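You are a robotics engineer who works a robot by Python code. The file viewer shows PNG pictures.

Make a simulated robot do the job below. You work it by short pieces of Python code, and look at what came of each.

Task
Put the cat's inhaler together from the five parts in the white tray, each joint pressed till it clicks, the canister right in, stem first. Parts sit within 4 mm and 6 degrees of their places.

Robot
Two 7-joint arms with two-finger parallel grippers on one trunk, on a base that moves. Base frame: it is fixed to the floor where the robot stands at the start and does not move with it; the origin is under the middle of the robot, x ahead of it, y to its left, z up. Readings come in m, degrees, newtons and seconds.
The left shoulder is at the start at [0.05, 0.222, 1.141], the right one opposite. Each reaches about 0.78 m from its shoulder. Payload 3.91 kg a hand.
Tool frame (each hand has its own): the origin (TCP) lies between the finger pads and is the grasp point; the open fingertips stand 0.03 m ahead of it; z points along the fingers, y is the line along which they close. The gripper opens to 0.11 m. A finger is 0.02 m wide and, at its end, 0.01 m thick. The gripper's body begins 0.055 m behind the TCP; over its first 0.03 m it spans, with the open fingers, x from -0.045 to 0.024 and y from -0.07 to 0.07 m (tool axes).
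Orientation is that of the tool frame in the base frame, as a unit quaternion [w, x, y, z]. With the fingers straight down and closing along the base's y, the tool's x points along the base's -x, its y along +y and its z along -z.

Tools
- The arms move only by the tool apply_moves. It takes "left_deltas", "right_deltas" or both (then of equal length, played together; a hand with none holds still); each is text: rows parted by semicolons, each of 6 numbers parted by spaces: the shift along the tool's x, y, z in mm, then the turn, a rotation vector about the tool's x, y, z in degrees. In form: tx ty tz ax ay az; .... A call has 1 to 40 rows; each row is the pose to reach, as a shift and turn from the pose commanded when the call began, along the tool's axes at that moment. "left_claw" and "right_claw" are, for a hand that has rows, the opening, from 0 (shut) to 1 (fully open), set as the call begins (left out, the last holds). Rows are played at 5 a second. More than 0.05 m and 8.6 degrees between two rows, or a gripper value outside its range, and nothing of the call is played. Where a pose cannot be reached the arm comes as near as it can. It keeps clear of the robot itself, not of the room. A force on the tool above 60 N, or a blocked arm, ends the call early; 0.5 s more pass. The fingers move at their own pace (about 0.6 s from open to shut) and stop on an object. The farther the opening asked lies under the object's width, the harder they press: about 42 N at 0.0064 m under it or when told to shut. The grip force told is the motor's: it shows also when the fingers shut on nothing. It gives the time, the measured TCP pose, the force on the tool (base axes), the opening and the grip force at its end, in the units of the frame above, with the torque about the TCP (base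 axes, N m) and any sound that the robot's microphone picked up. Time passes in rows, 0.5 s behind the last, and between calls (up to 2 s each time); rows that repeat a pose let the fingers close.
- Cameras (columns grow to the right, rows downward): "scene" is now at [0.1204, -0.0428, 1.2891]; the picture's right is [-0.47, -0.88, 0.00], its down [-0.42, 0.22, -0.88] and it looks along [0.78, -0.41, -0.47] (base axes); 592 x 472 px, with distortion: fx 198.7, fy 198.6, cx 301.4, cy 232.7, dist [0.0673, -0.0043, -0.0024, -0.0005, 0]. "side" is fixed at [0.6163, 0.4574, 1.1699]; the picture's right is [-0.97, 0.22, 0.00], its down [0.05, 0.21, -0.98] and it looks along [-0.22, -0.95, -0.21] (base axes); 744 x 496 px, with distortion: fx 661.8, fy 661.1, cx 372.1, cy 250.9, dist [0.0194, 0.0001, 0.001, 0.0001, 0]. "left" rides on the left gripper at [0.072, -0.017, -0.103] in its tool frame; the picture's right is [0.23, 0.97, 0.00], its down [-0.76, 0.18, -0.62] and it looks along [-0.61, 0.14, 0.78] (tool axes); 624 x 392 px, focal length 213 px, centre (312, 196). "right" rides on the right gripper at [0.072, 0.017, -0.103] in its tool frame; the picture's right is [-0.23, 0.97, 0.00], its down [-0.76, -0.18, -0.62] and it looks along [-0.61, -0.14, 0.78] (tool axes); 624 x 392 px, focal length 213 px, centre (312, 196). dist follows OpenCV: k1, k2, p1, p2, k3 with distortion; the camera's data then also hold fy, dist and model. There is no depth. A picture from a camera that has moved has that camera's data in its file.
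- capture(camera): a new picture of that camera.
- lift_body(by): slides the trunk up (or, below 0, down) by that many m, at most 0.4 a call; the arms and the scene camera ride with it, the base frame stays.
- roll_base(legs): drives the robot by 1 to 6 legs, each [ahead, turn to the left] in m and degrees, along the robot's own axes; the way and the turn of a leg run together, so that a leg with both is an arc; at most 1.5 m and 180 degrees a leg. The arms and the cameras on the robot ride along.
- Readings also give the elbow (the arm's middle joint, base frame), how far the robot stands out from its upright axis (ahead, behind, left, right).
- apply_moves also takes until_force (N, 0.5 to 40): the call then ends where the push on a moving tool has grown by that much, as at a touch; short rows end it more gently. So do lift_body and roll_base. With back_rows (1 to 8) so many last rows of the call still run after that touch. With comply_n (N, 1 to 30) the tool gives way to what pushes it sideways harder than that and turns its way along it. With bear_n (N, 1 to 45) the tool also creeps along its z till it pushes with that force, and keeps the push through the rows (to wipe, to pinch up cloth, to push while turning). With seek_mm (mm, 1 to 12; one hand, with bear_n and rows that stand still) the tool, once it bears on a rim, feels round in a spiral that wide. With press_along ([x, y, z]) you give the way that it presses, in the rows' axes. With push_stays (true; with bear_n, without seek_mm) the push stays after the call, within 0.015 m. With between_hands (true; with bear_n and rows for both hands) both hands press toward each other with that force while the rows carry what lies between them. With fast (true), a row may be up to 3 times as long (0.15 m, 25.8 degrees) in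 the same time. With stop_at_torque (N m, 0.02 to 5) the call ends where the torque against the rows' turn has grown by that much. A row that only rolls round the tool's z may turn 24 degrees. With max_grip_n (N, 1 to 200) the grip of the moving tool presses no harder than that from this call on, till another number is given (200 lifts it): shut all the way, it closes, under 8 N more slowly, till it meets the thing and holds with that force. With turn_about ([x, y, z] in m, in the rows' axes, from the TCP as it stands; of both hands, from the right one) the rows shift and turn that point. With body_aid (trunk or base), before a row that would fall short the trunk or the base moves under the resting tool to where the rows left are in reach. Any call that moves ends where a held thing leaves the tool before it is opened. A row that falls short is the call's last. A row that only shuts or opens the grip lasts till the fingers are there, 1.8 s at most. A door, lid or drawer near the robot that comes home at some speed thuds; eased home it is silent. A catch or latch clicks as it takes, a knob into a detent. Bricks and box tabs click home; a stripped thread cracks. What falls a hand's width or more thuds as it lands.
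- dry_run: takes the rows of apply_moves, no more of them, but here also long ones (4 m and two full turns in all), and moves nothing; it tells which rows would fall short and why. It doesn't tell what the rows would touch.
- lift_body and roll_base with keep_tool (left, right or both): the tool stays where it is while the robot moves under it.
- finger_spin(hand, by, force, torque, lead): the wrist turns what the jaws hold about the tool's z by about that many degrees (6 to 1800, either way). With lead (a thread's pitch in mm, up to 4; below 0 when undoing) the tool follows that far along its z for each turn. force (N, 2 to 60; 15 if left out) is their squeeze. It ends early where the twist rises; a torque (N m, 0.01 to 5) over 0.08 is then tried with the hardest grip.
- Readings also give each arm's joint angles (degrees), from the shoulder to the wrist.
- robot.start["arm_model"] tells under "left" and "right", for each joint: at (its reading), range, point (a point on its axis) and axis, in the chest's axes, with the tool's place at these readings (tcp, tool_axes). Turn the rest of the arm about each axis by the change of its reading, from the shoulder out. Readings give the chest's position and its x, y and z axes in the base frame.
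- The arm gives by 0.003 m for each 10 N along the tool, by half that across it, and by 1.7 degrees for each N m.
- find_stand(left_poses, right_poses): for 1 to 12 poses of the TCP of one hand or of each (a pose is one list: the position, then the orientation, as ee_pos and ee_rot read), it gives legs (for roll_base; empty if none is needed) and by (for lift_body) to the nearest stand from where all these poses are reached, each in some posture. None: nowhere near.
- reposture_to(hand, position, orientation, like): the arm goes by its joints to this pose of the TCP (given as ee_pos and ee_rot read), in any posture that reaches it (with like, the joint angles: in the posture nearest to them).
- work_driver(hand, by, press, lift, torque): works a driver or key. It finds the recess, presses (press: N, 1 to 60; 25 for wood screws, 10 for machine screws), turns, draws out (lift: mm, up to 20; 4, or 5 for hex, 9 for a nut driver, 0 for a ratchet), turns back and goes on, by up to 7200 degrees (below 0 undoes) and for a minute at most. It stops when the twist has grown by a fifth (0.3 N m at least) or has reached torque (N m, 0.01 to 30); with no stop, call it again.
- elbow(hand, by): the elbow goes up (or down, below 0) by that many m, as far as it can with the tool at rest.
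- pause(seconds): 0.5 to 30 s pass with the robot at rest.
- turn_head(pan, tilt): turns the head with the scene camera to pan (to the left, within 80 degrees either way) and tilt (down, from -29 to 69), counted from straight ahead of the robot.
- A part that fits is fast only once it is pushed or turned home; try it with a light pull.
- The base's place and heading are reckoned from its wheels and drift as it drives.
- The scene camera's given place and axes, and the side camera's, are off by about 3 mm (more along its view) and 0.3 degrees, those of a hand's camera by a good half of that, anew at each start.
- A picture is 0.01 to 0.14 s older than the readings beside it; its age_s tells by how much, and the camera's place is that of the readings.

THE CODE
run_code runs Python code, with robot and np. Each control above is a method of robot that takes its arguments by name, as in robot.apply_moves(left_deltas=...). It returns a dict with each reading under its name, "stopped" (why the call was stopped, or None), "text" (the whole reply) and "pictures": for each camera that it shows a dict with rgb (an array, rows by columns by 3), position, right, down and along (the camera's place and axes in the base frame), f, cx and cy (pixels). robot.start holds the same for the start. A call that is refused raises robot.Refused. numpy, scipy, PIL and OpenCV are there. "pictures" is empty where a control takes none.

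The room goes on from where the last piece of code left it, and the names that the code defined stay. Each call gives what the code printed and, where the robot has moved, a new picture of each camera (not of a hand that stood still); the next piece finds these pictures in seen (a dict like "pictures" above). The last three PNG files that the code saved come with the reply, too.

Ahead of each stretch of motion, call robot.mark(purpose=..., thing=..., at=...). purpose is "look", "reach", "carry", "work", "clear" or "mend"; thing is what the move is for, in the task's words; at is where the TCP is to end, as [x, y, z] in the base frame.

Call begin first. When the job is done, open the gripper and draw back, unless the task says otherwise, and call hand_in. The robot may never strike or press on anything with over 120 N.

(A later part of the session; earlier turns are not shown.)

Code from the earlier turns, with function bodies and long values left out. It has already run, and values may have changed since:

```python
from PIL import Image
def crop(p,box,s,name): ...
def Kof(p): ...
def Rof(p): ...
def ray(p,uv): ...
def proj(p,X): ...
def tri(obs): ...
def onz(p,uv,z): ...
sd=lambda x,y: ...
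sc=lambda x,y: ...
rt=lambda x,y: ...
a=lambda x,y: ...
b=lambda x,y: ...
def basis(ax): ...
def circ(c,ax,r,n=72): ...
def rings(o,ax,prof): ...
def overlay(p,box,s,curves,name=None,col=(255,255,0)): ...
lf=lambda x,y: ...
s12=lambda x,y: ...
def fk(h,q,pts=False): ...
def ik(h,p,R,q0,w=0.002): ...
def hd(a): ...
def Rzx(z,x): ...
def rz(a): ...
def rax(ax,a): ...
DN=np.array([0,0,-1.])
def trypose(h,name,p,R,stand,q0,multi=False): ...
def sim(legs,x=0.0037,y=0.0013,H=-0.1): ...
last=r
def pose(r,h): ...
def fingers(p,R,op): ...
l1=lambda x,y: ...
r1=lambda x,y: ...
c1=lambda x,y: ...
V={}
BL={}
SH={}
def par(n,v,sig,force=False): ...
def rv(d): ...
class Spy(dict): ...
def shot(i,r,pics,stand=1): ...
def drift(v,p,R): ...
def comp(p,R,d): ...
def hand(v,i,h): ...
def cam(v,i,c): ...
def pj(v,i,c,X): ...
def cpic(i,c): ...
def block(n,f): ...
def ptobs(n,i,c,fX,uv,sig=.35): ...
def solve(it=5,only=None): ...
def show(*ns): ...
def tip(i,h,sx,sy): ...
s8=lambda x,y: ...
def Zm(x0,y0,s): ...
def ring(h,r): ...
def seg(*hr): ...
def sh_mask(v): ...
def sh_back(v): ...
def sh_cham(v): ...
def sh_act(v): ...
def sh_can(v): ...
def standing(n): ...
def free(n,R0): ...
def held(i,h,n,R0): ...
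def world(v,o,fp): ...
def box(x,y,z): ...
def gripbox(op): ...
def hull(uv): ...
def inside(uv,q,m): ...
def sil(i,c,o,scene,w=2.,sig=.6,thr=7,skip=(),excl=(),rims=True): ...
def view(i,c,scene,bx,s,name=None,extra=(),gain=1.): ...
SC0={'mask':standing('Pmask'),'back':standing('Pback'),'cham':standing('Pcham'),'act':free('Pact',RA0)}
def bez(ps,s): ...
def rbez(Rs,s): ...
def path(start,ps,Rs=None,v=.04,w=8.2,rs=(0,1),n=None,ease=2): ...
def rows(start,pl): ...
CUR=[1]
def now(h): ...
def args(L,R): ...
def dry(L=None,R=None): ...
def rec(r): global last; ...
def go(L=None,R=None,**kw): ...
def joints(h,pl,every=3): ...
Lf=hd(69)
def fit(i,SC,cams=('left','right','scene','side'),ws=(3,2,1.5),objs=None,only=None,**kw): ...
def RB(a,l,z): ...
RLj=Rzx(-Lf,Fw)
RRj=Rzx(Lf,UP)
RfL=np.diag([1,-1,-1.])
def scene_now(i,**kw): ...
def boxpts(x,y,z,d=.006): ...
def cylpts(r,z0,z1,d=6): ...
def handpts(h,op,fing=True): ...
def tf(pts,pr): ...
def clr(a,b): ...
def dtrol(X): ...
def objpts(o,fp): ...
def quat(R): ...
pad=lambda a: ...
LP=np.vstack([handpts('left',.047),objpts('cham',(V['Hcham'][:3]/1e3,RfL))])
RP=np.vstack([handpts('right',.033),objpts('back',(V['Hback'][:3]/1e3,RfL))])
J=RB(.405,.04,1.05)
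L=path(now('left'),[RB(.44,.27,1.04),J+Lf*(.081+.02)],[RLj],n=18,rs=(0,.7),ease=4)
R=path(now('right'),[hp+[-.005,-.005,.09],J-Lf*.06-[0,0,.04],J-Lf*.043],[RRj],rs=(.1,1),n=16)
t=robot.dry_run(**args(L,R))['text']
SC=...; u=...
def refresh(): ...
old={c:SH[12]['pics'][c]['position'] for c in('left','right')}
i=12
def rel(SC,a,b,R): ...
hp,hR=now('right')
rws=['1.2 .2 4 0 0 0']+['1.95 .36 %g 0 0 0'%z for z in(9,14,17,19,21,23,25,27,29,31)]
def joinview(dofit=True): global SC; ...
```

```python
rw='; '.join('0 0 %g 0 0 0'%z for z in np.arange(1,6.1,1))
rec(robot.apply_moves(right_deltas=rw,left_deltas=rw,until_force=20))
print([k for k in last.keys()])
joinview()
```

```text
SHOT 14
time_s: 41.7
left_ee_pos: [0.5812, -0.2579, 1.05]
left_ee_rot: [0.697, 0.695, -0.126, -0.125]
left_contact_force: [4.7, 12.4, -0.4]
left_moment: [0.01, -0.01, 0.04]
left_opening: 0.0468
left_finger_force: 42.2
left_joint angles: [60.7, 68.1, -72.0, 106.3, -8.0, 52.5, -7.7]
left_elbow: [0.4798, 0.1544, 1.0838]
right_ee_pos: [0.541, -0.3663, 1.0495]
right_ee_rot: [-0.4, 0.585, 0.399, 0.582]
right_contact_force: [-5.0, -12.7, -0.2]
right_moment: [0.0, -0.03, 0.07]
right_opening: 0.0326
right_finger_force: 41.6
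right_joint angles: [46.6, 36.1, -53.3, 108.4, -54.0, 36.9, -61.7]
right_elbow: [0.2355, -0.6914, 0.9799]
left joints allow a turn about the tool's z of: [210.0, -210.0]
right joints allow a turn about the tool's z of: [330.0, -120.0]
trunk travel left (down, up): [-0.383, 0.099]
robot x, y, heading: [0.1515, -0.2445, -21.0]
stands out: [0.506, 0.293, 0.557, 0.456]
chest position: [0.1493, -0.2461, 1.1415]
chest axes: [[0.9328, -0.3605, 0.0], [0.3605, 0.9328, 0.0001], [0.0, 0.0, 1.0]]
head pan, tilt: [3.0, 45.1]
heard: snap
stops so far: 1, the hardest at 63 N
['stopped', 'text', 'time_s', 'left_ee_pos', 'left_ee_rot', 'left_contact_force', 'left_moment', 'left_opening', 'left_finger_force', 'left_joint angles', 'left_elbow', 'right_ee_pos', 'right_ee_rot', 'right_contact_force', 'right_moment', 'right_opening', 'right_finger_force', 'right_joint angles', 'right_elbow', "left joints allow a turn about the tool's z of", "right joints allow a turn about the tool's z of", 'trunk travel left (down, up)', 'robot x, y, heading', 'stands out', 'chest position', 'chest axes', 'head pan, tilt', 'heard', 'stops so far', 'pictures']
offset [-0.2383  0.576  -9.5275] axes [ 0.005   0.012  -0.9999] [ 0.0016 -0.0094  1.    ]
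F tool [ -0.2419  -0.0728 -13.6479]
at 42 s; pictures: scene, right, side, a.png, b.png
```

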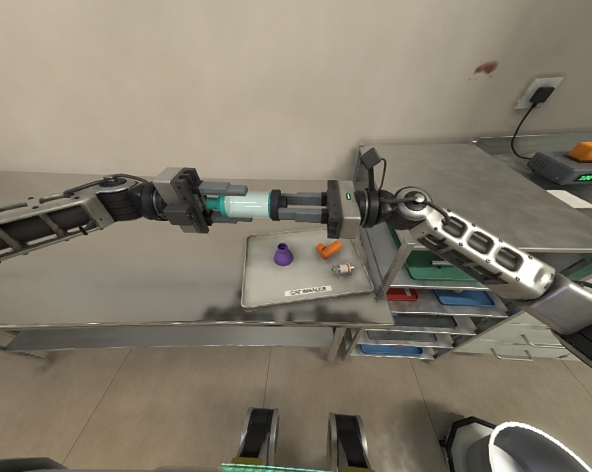

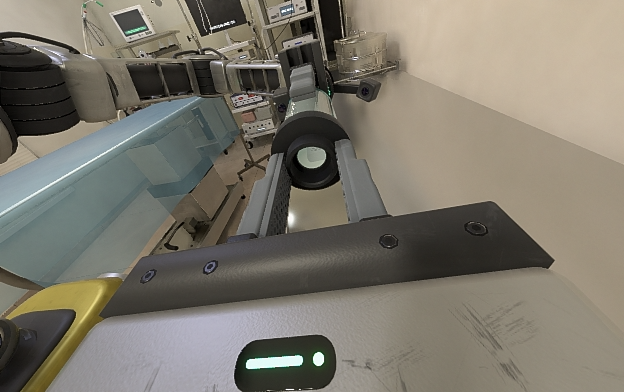

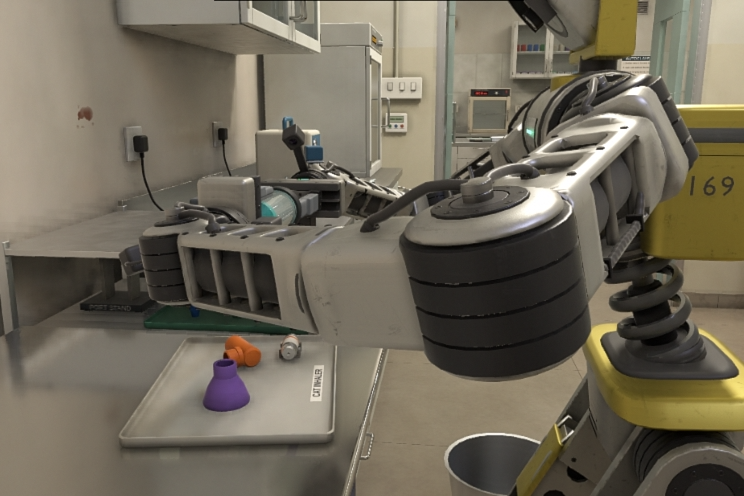

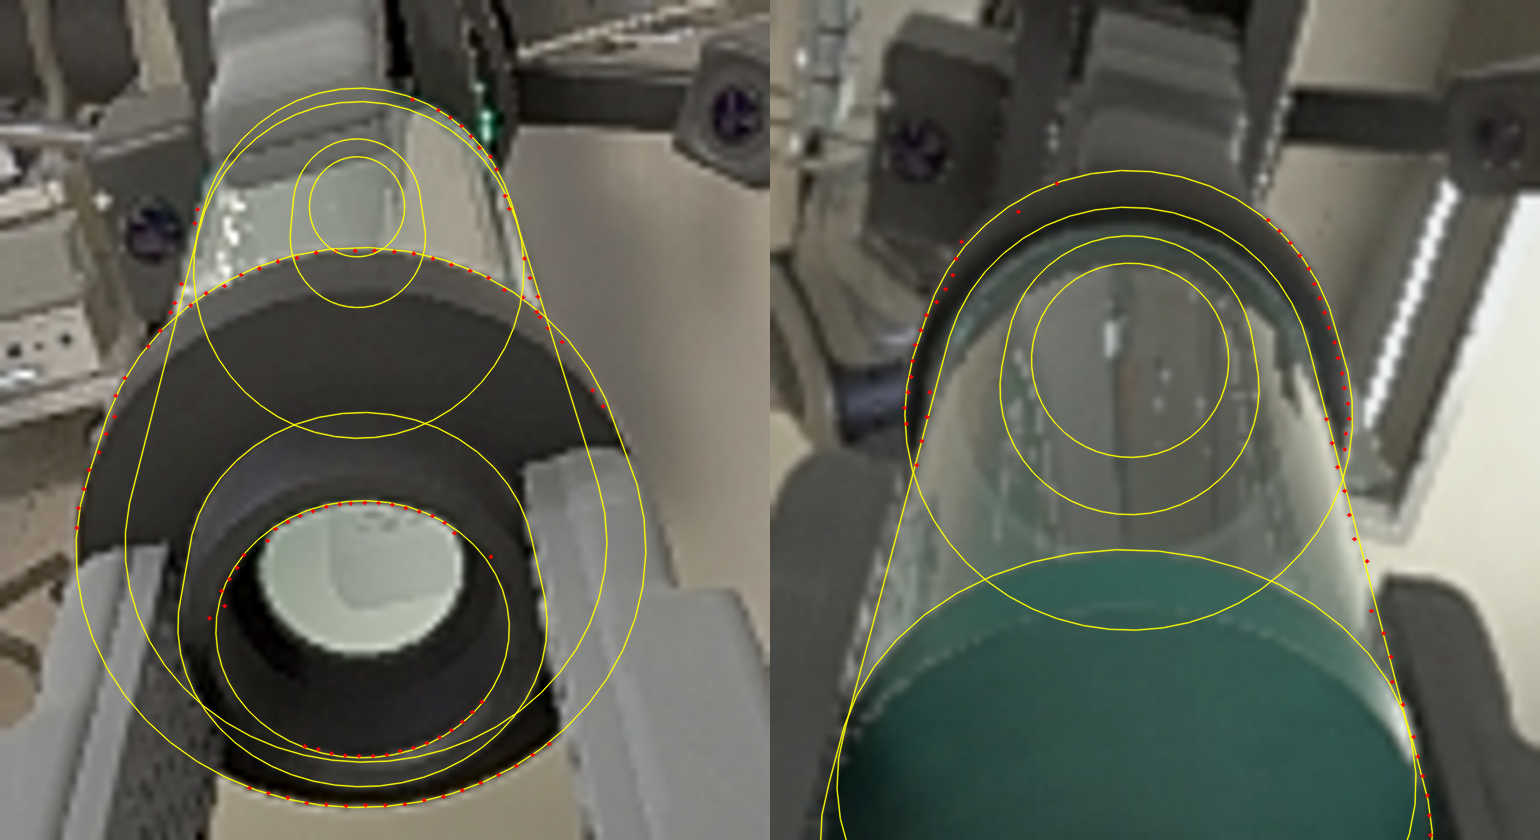

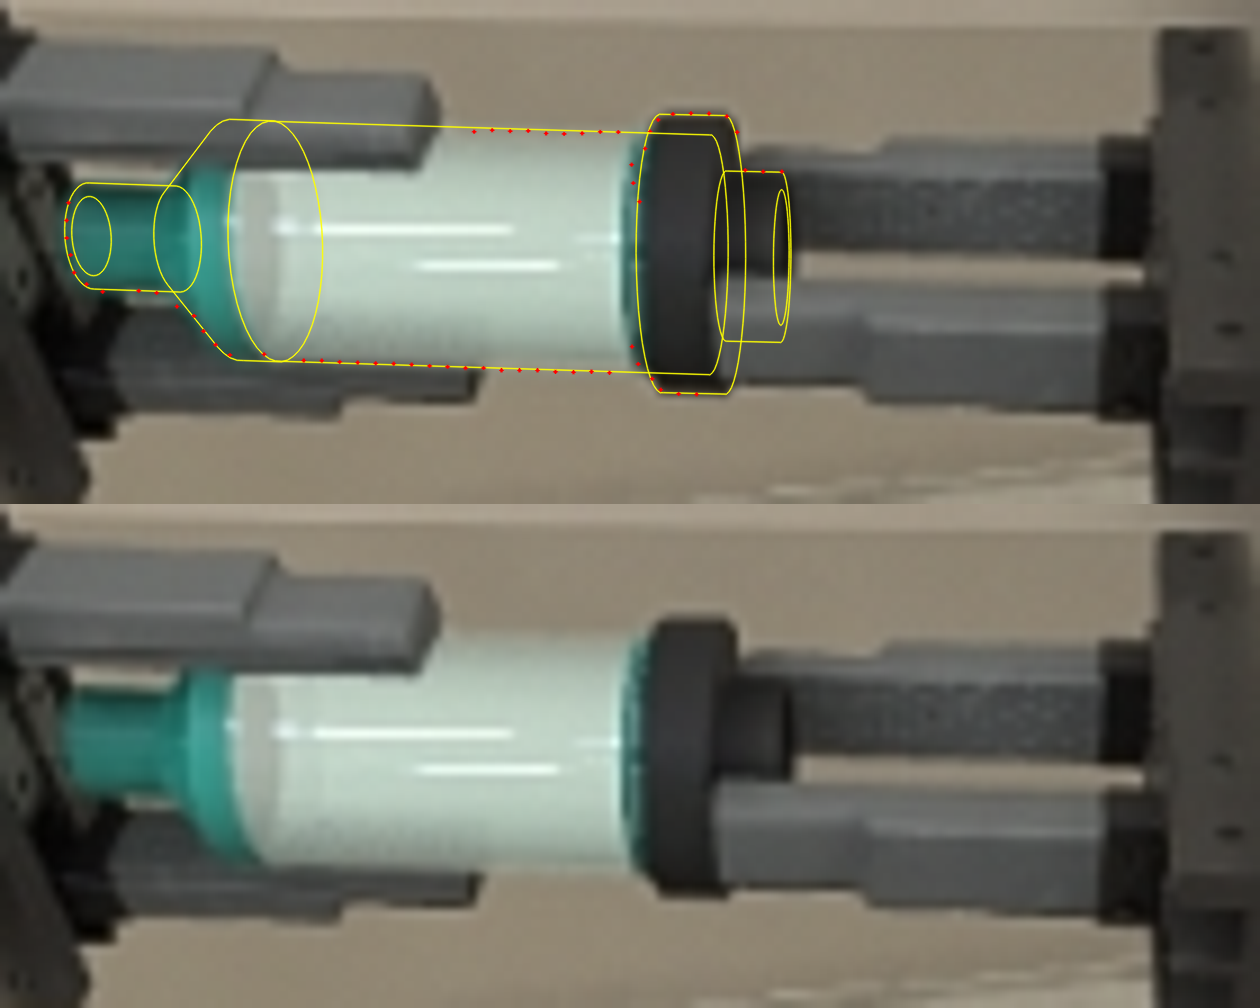

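```python
rw='; '.join('0 0 %g 0 0 0'%z for z in(-3.5,-6.5,-8.5))
rec(robot.apply_moves(right_deltas=rw,left_deltas=rw))
joinview()
```

```text
SHOT 15
time_s: 42.7
left_ee_pos: [0.5784, -0.2568, 1.0495]
left_ee_rot: [0.696, 0.695, -0.126, -0.128]
left_contact_force: [-1.8, -4.8, 0.5]
left_moment: [0.09, -0.01, 0.22]
left_opening: 0.0468
left_finger_force: 41.9
left_joint angles: [60.5, 68.3, -71.9, 106.6, -8.0, 52.6, -7.7]
left_elbow: [0.4784, 0.1503, 1.0832]
right_ee_pos: [0.5392, -0.3656, 1.0485]
right_ee_rot: [-0.403, 0.584, 0.398, 0.582]
right_contact_force: [2.3, 5.0, -1.0]
right_moment: [-0.15, 0.05, -0.24]
right_opening: 0.0326
right_finger_force: 42.5
right_joint angles: [46.2, 36.3, -53.2, 109.0, -54.0, 36.7, -61.8]
right_elbow: [0.2368, -0.6883, 0.9777]
left joints allow a turn about the tool's z of: [210.0, -210.0]
right joints allow a turn about the tool's z of: [330.0, -120.0]
trunk travel left (down, up): [-0.383, 0.099]
robot x, y, heading: [0.1515, -0.2445, -21.0]
stands out: [0.505, 0.293, 0.558, 0.456]
chest position: [0.1494, -0.2461, 1.1415]
chest axes: [[0.9328, -0.3605, -0.0001], [0.3605, 0.9328, 0.0], [0.0001, -0.0001, 1.0]]
head pan, tilt: [3.0, 45.1]
stops so far: 1, the hardest at 63 N
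offset [-0.0572  0.254  -8.6267] axes [ 0.005   0.012  -0.9999] [-0.0035 -0.0058  1.    ]
F tool [-1.0029  0.3499  5.492 ]
at 43 s; pictures: scene, right, side, a.png, b.png
```

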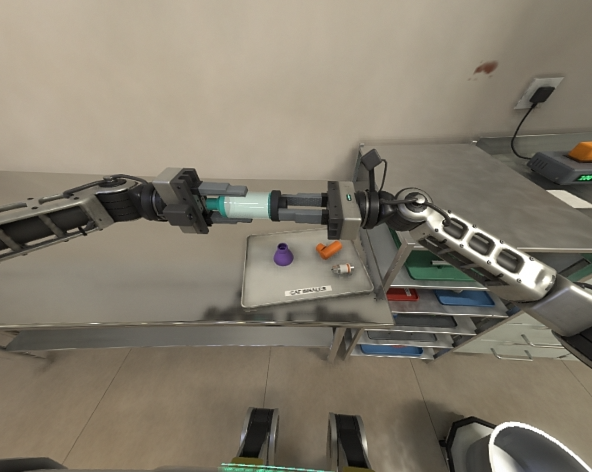

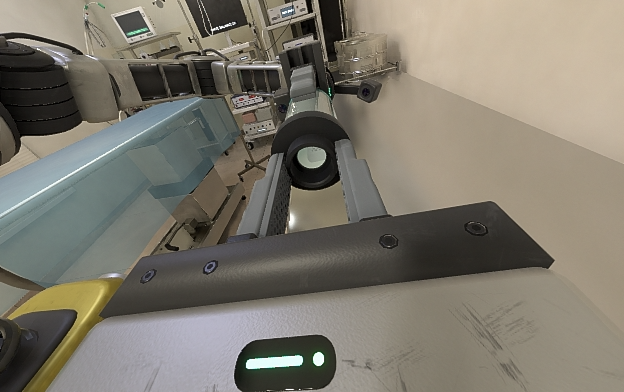

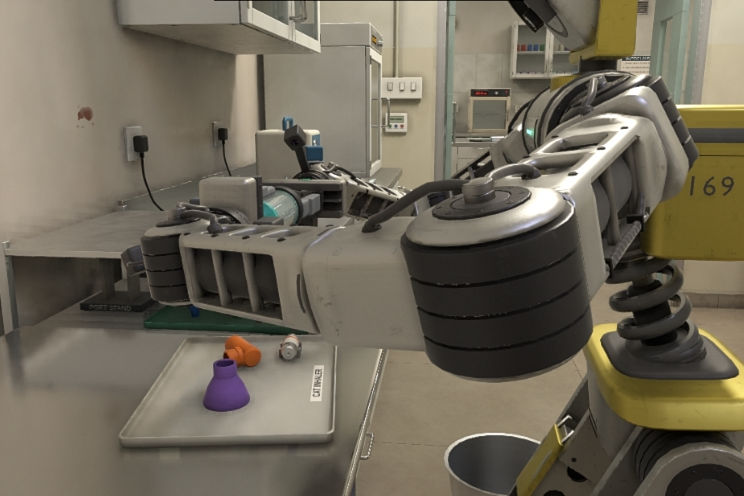

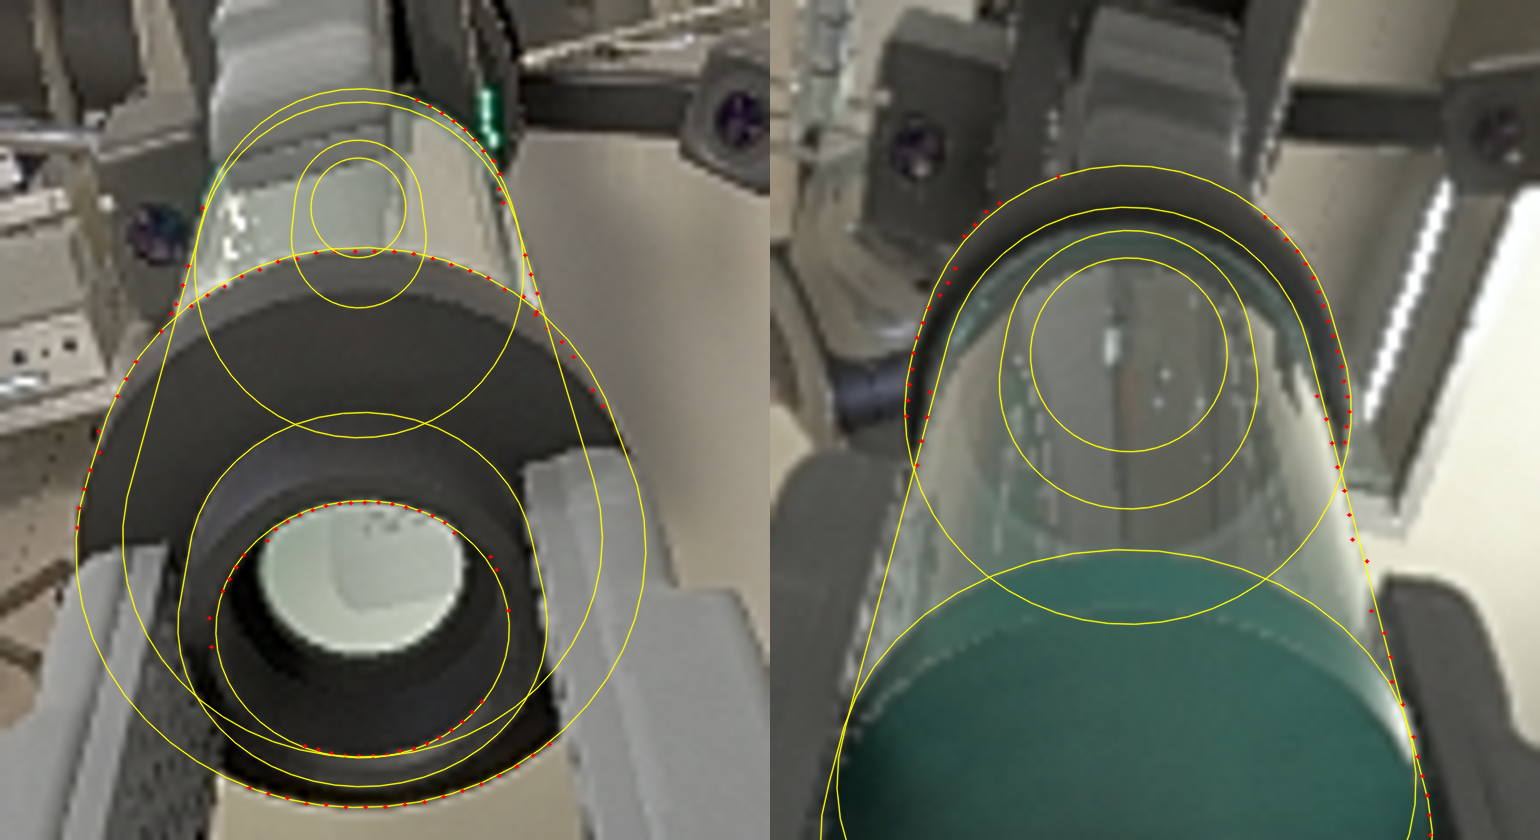

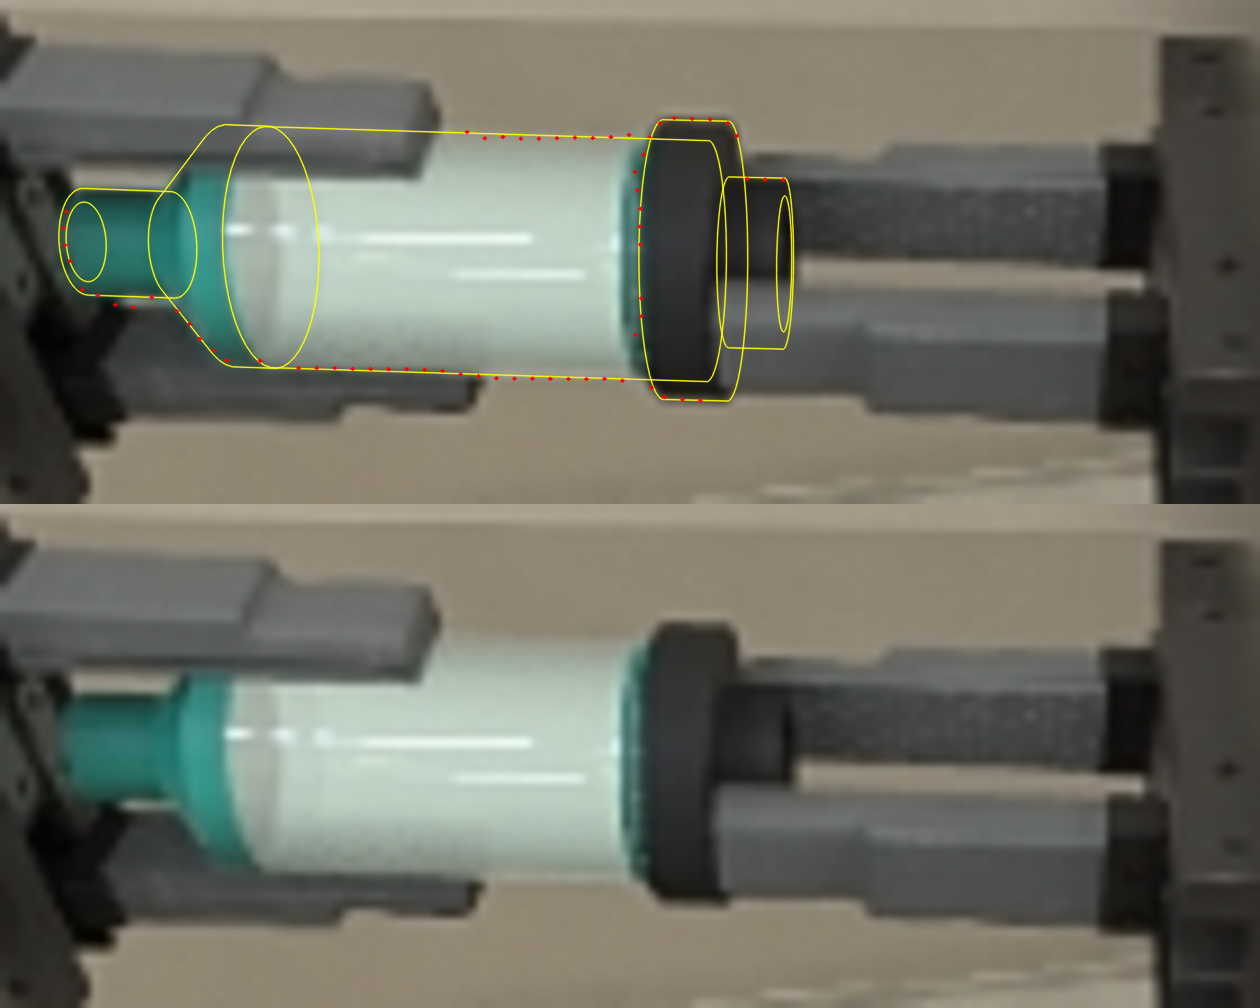

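```python
for n in list(BL):
    if n[0]=='sil' and n[1] in(13,14,15): del BL[n]
pL=RB(.475,.28,1.09)
robot.mark(purpose='clear',thing='the chamber',at=list(pL))
rec(robot.apply_moves(left_deltas='0 0 0 0 0 0',left_claw=.65))
mx,my=V['Pmask']/1e3;mz=(V['z0'][0]+V['Smask'][5])/1e3
RRm=Rzx(DN,hd(110))
hp,hR=now('right');lp,lR=now('left')
tgt=np.array([mx,my,mz+.018])-RRm@[.0007,-.0007,.158]
L=path(now('left'),[lp+Lf*.1,lp+Lf*.13,pL],[RLj],v=.035,ease=1)
R=[now('right')]*2+path(now('right'),[(hp+tgt)/2+[0,0,.02]-Lf*.03,tgt+[0,0,.015],tgt],[RRm],rs=(0,.9))
n=max(len(L),len(R))
par('Hcham2',[1.2,0,33.7,0,0,0],[1,.5,.7,1.5,1.5,.1])
RP=np.vstack([handpts('right',.033),objpts('back',(V['Hback'][:3]/1e3,RfL)),objpts('cham',(V['Hcham2'][:3]/1e3,np.eye(3)))]);LP=handpts('left',.071)
mp=objpts('mask',SC0['mask'])
print(np.array([clr(tf(LP,a),tf(RP,b)) for a,b in zip(pad(L),pad(R))]),np.array([clr(mp,tf(RP,b)) for b in R]),min(dtrol(tf(RP,b)) for b in R))
dry(L,R);joints('right',R);joints('left',L)
```

```text
SHOT 16
time_s: 44.6
left_ee_pos: [0.5794, -0.2596, 1.0499]
left_ee_rot: [0.696, 0.695, -0.125, -0.127]
left_contact_force: [0.2, -0.2, 0.1]
left_mean force: [0.02, -0.23, 0.45]
left_moment: [-0.02, 0.02, -0.02]
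left_opening: 0.0717
left_finger_force: 0.0
left_joint angles: [60.6, 68.1, -71.9, 106.8, -8.2, 52.0, -7.4]
left_elbow: [0.4793, 0.153, 1.0856]
right_ee_pos: [0.5365, -0.3668, 1.0487]
right_ee_rot: [-0.404, 0.582, 0.399, 0.582]
right_contact_force: [-0.9, -0.6, -0.5]
right_mean force: [0.36, 0.35, -0.79]
right_moment: [-0.05, 0.02, -0.02]
right_opening: 0.0326
right_finger_force: 42.6
right_joint angles: [45.9, 36.3, -52.6, 108.6, -53.2, 37.6, -62.5]
right_elbow: [0.2309, -0.6914, 0.9795]
left joints allow a turn about the tool's z of: [210.0, -210.0]
trunk travel left (down, up): [-0.384, 0.099]
robot x, y, heading: [0.1515, -0.2445, -21.0]
stands out: [0.505, 0.293, 0.558, 0.457]
chest position: [0.1494, -0.2461, 1.1415]
chest axes: [[0.9328, -0.3605, 0.0], [0.3605, 0.9328, 0.0], [0.0, 0.0, 1.0]]
head pan, tilt: [3.0, 45.1]
stops so far: 1, the hardest at 63 N
[0.0101 0.0108 0.0198 0.0373 0.0577 0.0824 0.1042 0.1114 0.1211 0.1328 0.1427 0.1355 0.1115 0.0888 0.0762 0.0707] [0.1757 0.1757 0.1741 0.1709 0.161  0.147  0.1309 0.1147 0.0988 0.0839 0.0663 0.0477 0.032  0.0245 0.0223 0.0173] 0.05290150350825929
7 16 every row is in reach
0 [ 0.537 -0.367  1.049] [ 46  36 -53 109 -53  37 -62] 0.0 0.0 [ 0.23 -0.69  0.98]
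3 [ 0.545 -0.371  1.051] [ 53  36 -56 106 -56  43 -59] 0.0 0.0 [ 0.25 -0.7   1.  ]
6 [ 0.571 -0.371  1.053] [ 72  30 -65  95 -65  60 -54] 0.0 0.0 [ 0.31 -0.69  1.07]
9 [ 0.596 -0.363  1.049] [ 86  18 -73  81 -71  77 -55] 0.0 0.0 [ 0.36 -0.65  1.13]
12 [ 0.616 -0.353  1.042] [ 96   4 -82  67 -78  89 -61] 0.0 0.0 [ 0.39 -0.58  1.18]
15 [ 0.625 -0.348  1.031] [100  -5 -89  59 -82  95 -66] 0.0 0.0 [ 0.4  -0.53  1.19]
0 [ 0.585 -0.245  1.049] [ 60  70 -72 105  -8  55  -8] 0.0 0.0 [0.48 0.16 1.09]
3 [ 0.628 -0.163  1.055] [ 61  75 -70  93  -5  73  -9] 0.0 0.0 [0.46 0.17 1.1 ]
6 [ 0.694 -0.154  1.09 ] [ 69  65 -69  73  -9  83  -1] 0.0 0.0 [0.5  0.14 1.1 ]
at 45 s; pictures: scene, right, left, side
```

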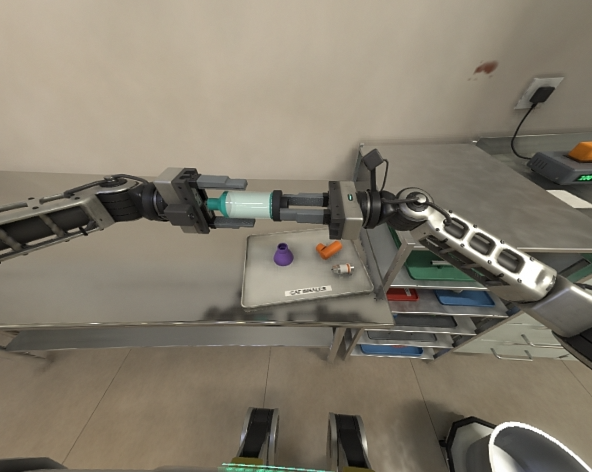

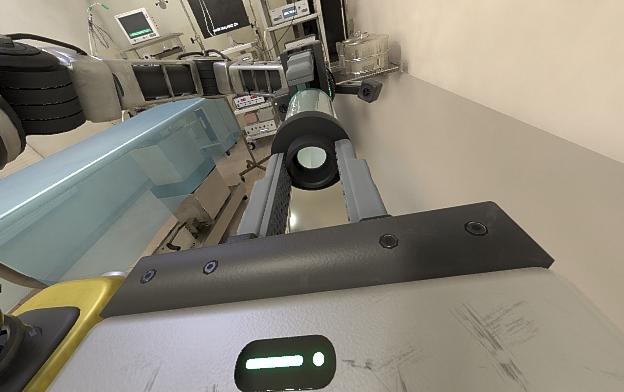

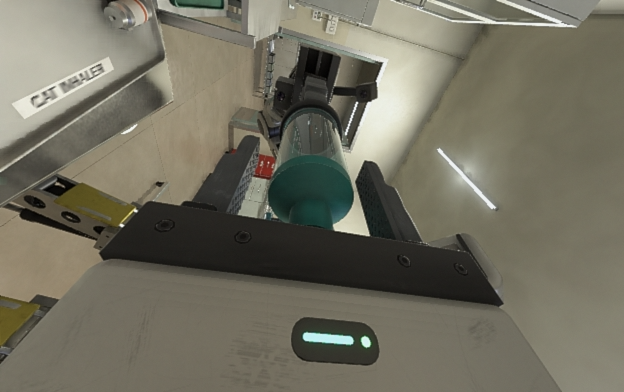

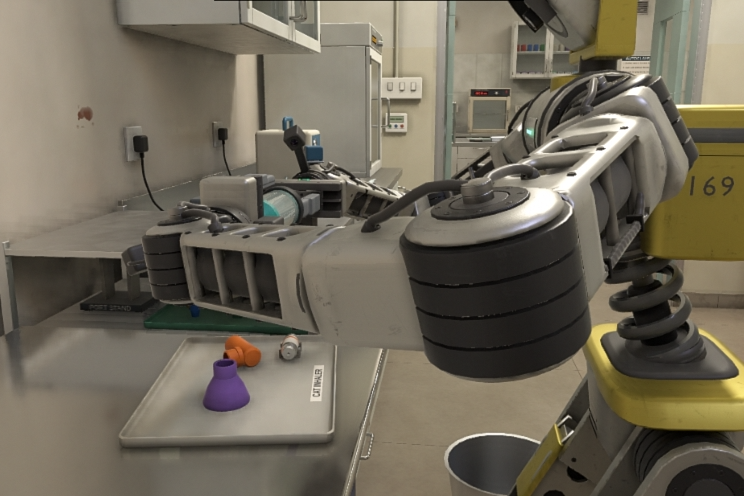

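```python
robot.mark(purpose='carry',thing='the chamber to the mask',at=list(tgt))
go(L,R)
def SCm(i): return scene_now(i,cham=held(i,'right','Hcham2',np.eye(3)),back=held(i,'right','Hback',RfL))
def around(i,c,X,SC,w=50,h=50,s=6,**kw):
    u=pj(V,i,c,X)[0].astype(int);return view(i,c,SC,(u[0]-w,u[1]-h,u[0]+w,u[1]+h),s,**kw)
i=CUR[0];SC=SCm(i)
Image.fromarray(np.vstack([np.hstack([around(i,c,[mx,my,.875],SC) for c in cs]) for cs in(('side','scene'),('left','right'))])).save('a.png')
```

```text
SHOT 17
time_s: 48.3
left_ee_pos: [0.6953, -0.1517, 1.0936]
left_ee_rot: [0.695, 0.695, -0.129, -0.13]
left_contact_force: [-0.2, 0.7, -0.1]
left_moment: [0.01, 0.0, -0.02]
left_opening: 0.0717
left_finger_force: 0.2
left_joint angles: [67.6, 64.6, -66.2, 72.2, -9.9, 84.5, 0.4]
left_elbow: [0.498, 0.1377, 1.0953]
right_ee_pos: [0.6252, -0.3481, 1.0331]
right_ee_rot: [0.001, 0.573, 0.82, -0.003]
right_contact_force: [0.2, -0.5, -0.5]
right_moment: [0.02, -0.02, 0.02]
right_opening: 0.0326
right_finger_force: 41.8
right_joint angles: [99.4, -5.6, -87.8, 58.5, -82.9, 96.1, -66.5]
right_elbow: [0.4056, -0.5299, 1.1921]
left joints allow a turn about the tool's z of: [200.0, -180.0]
right joints allow a turn about the tool's z of: [240.0, -100.0]
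trunk travel left (down, up): [-0.384, 0.099]
robot x, y, heading: [0.1515, -0.2445, -21.0]
stands out: [0.575, 0.293, 0.546, 0.293]
chest position: [0.1494, -0.2461, 1.1415]
chest axes: [[0.9328, -0.3605, -0.0001], [0.3605, 0.9328, 0.0], [0.0001, 0.0, 1.0]]
head pan, tilt: [3.0, 45.1]
stops so far: 1, the hardest at 63 N
at 48 s; pictures: scene, right, left, side, a.png
```

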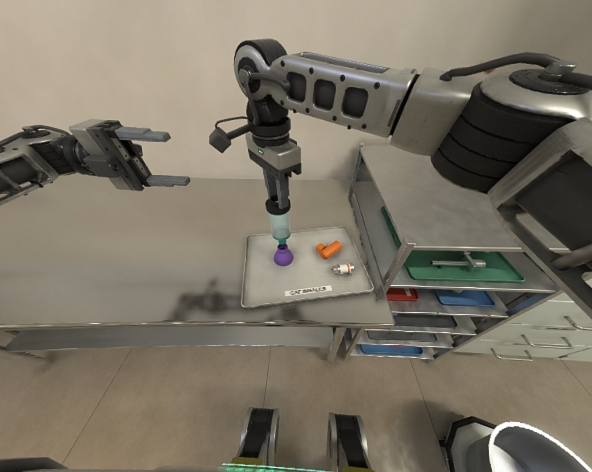

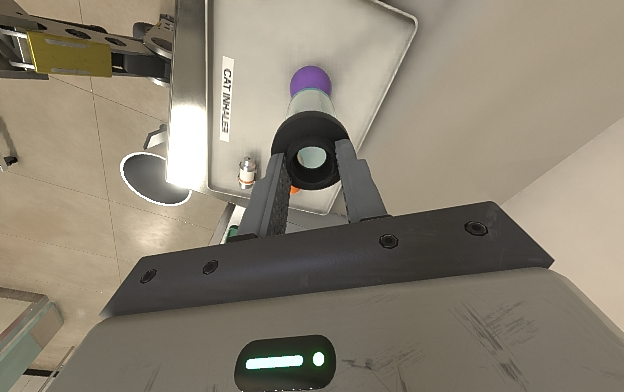

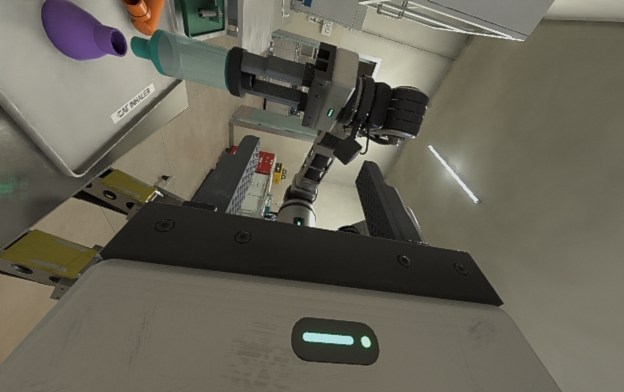

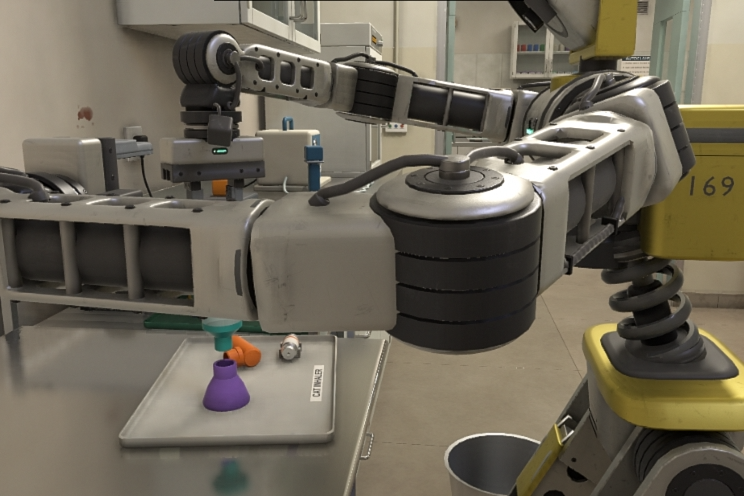

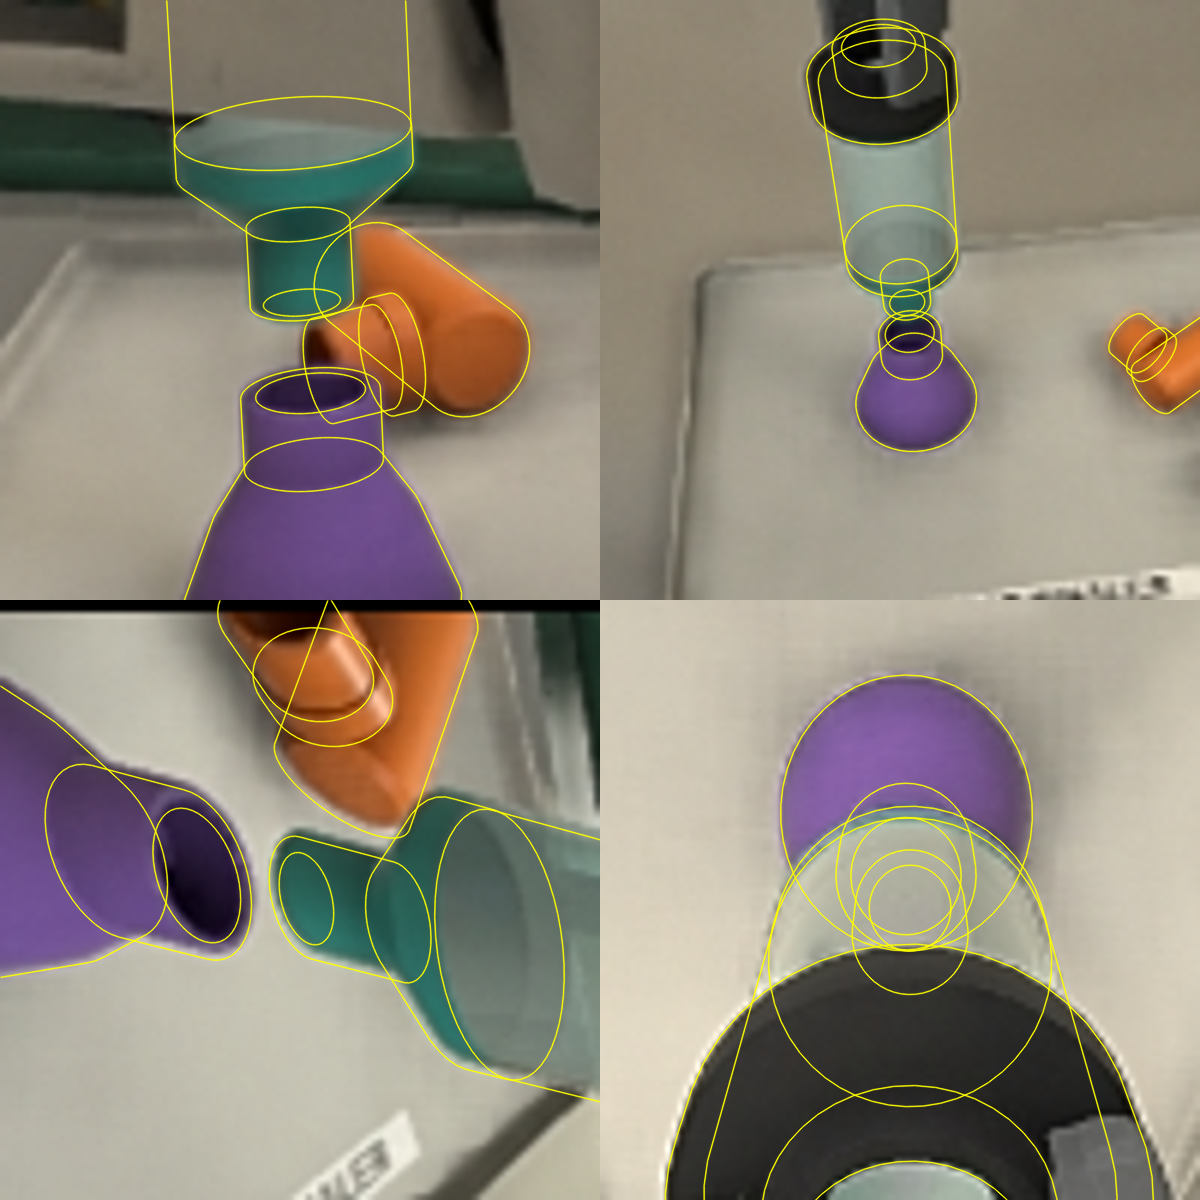

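```python
refresh()
SC16=SCm(16)
for w in(2,1.5,1.2):
    for c_ in('left','right','scene','side'):
        for o in('mask','cham','back','act'):
            sil(17,c_,o,SC,w=w,excl=[(0,0,744,322)] if c_=='side' else ())
    for c_ in('left','scene','right'):
        for o in('cham','back'): sil(16,c_,o,SC16,w=w,rims=(o=='back'))
    solve(2)
show('Hback','Hcham2','nright17','nleft17','Pmask','Scham','cside','cscene')
def neck(SC):
    p,R=SC['cham'](V);t=p+R@[0,0,V['Scham'][6]/1e3];pm,Rm=SC['mask'](V);m=pm+Rm@[0,0,V['Smask'][5]/1e3];print('neck-mask',(t-m)*1e3,'axis',R[:,2]);return t-m,R[:,2]
d,ax=neck(SC);rel(SC,'back','cham',now('right')[1])
Image.fromarray(np.vstack([np.hstack([around(17,c,[mx,my,.868],SC,35,35,9) for c in cs]) for cs in(('side','scene'),('left','right'))])).save('a.png')
```

```text
Hback [ 1.04 -0.17 43.21  0.72  0.38  0.  ] +- [0.14 0.11 0.2  0.18 0.16 0.1 ]
Hcham2 [ 1.03 -0.05 33.5   0.42 -0.06  0.  ] +- [0.24 0.25 0.27 0.16 0.14 0.1 ]
nright17 [-0.15  0.34 -0.01 -0.03  0.02  0.  ] +- [0.21 0.21 0.22 0.05 0.05 0.06]
nleft17 [-0.58 -0.23 -0.04  0.01 -0.09 -0.03] +- [0.25 0.27 0.29 0.05 0.05 0.05]
Pmask [ 623.79 -347.27] +- [0.14 0.15]
Scham [ 23.78  87.16  23.91  94.66 106.93  10.51 124.2    7.84] +- [0.06 0.47 0.05 0.19 0.27 0.06 0.22 0.05]
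cside [-1.87 -1.99  1.81  0.08  0.1   0.02] +- [0.97 0.7  0.78 0.05 0.07 0.04]
cscene [-0.8  -2.06 -3.1   0.29 -0.06 -0.03] +- [0.61 0.66 0.54 0.08 0.08 0.06]
neck-mask [ 0.4397 -1.0844 19.9378] axis [-0.0061 -0.0078 -1.    ]
offset [-0.001   0.1155 -9.7169] axes [ 0.0066  0.0127 -0.9999] [-0.0011 -0.0073  1.    ]
at 48 s; pictures: a.png
```

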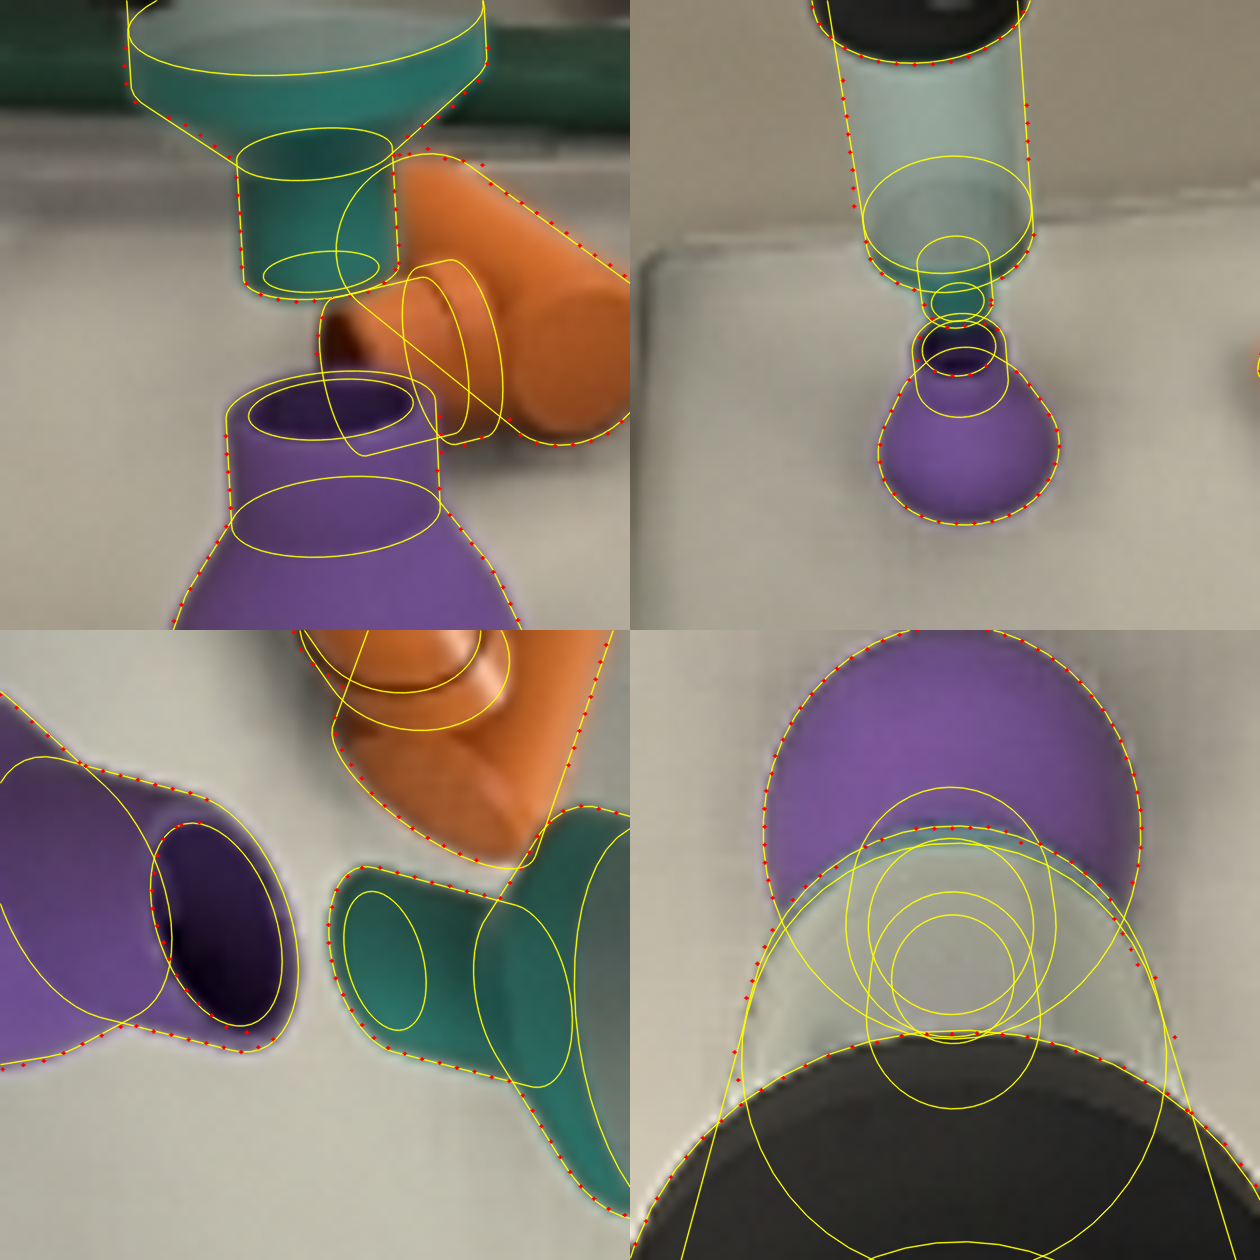

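```python
hp,hR=now('right')
R=[(hp+np.array([-d[0]*f,-d[1]*f,-z/1e3]),hR) for f,z in[(.6,4),(1,9),(1,14),(1,17),(1,19.5),(1,22),(1,25),(1,28),(1,31),(1,34),(1,36)]]
robot.mark(purpose='work',thing='the chamber into the mask',at=list(R[-1][0]))
go(None,R,until_force=4)
def maskview():
    global SC
    i=CUR[0];SC=SCm(i)
    for w in(2,1.3):
        for c_ in('left','right','scene','side'):
            for o in('mask','cham','back','act'):
                sil(i,c_,o,SC,w=w,excl=[(0,0,744,322)] if c_=='side' else ())
        solve(2,['nleft%d'%i,'nright%d'%i,'nscene%d'%i])
    for n in list(BL):
        if n[0]=='sil' and n[1]==i: del BL[n]
    r_=neck(SC)
    Image.fromarray(np.vstack([np.hstack([around(i,c,[mx,my,.855],S_,35,35,7) for c in('side','left','scene')]) for S_ in(SC,{})])).save('a.png')
    return r_
d,ax=maskview()
```

```text
SHOT 18
time_s: 50.9
left_ee_pos: [0.6951, -0.1517, 1.0936]
left_ee_rot: [0.695, 0.695, -0.129, -0.13]
left_contact_force: [0.0, -0.5, -0.5]
left_moment: [-0.01, -0.04, 0.02]
left_opening: 0.0717
left_finger_force: 0.2
left_joint angles: [67.6, 64.6, -66.2, 72.2, -9.9, 84.5, 0.4]
left_elbow: [0.498, 0.1377, 1.0953]
right_ee_pos: [0.6242, -0.3476, 1.0013]
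right_ee_rot: [0.002, 0.572, 0.82, 0.0]
right_contact_force: [0.5, -0.2, 1.0]
right_moment: [0.01, -0.06, -0.04]
right_opening: 0.0326
right_finger_force: 42.1
right_joint angles: [96.4, -5.0, -89.5, 60.6, -84.6, 93.0, -65.4]
right_elbow: [0.4081, -0.5347, 1.174]
right joints allow a turn about the tool's z of: [240.0, -100.0]
trunk travel left (down, up): [-0.384, 0.099]
robot x, y, heading: [0.1515, -0.2445, -21.0]
stands out: [0.575, 0.293, 0.546, 0.293]
chest position: [0.1493, -0.2461, 1.1414]
chest axes: [[0.9328, -0.3605, 0.0001], [0.3605, 0.9328, 0.0001], [-0.0001, 0.0, 1.0]]
head pan, tilt: [3.0, 45.1]
heard: snap
stops so far: 1, the hardest at 63 N
stopped in row 11 (right hand): the force on the tool changed by as much as was asked; the commanded pose now lies on the row's line, as far along as the tool got
neck-mask [  0.0757   0.4338 -11.3109] axis [-0.0048 -0.005  -1.    ]
at 51 s; pictures: scene, right, side, a.png
```

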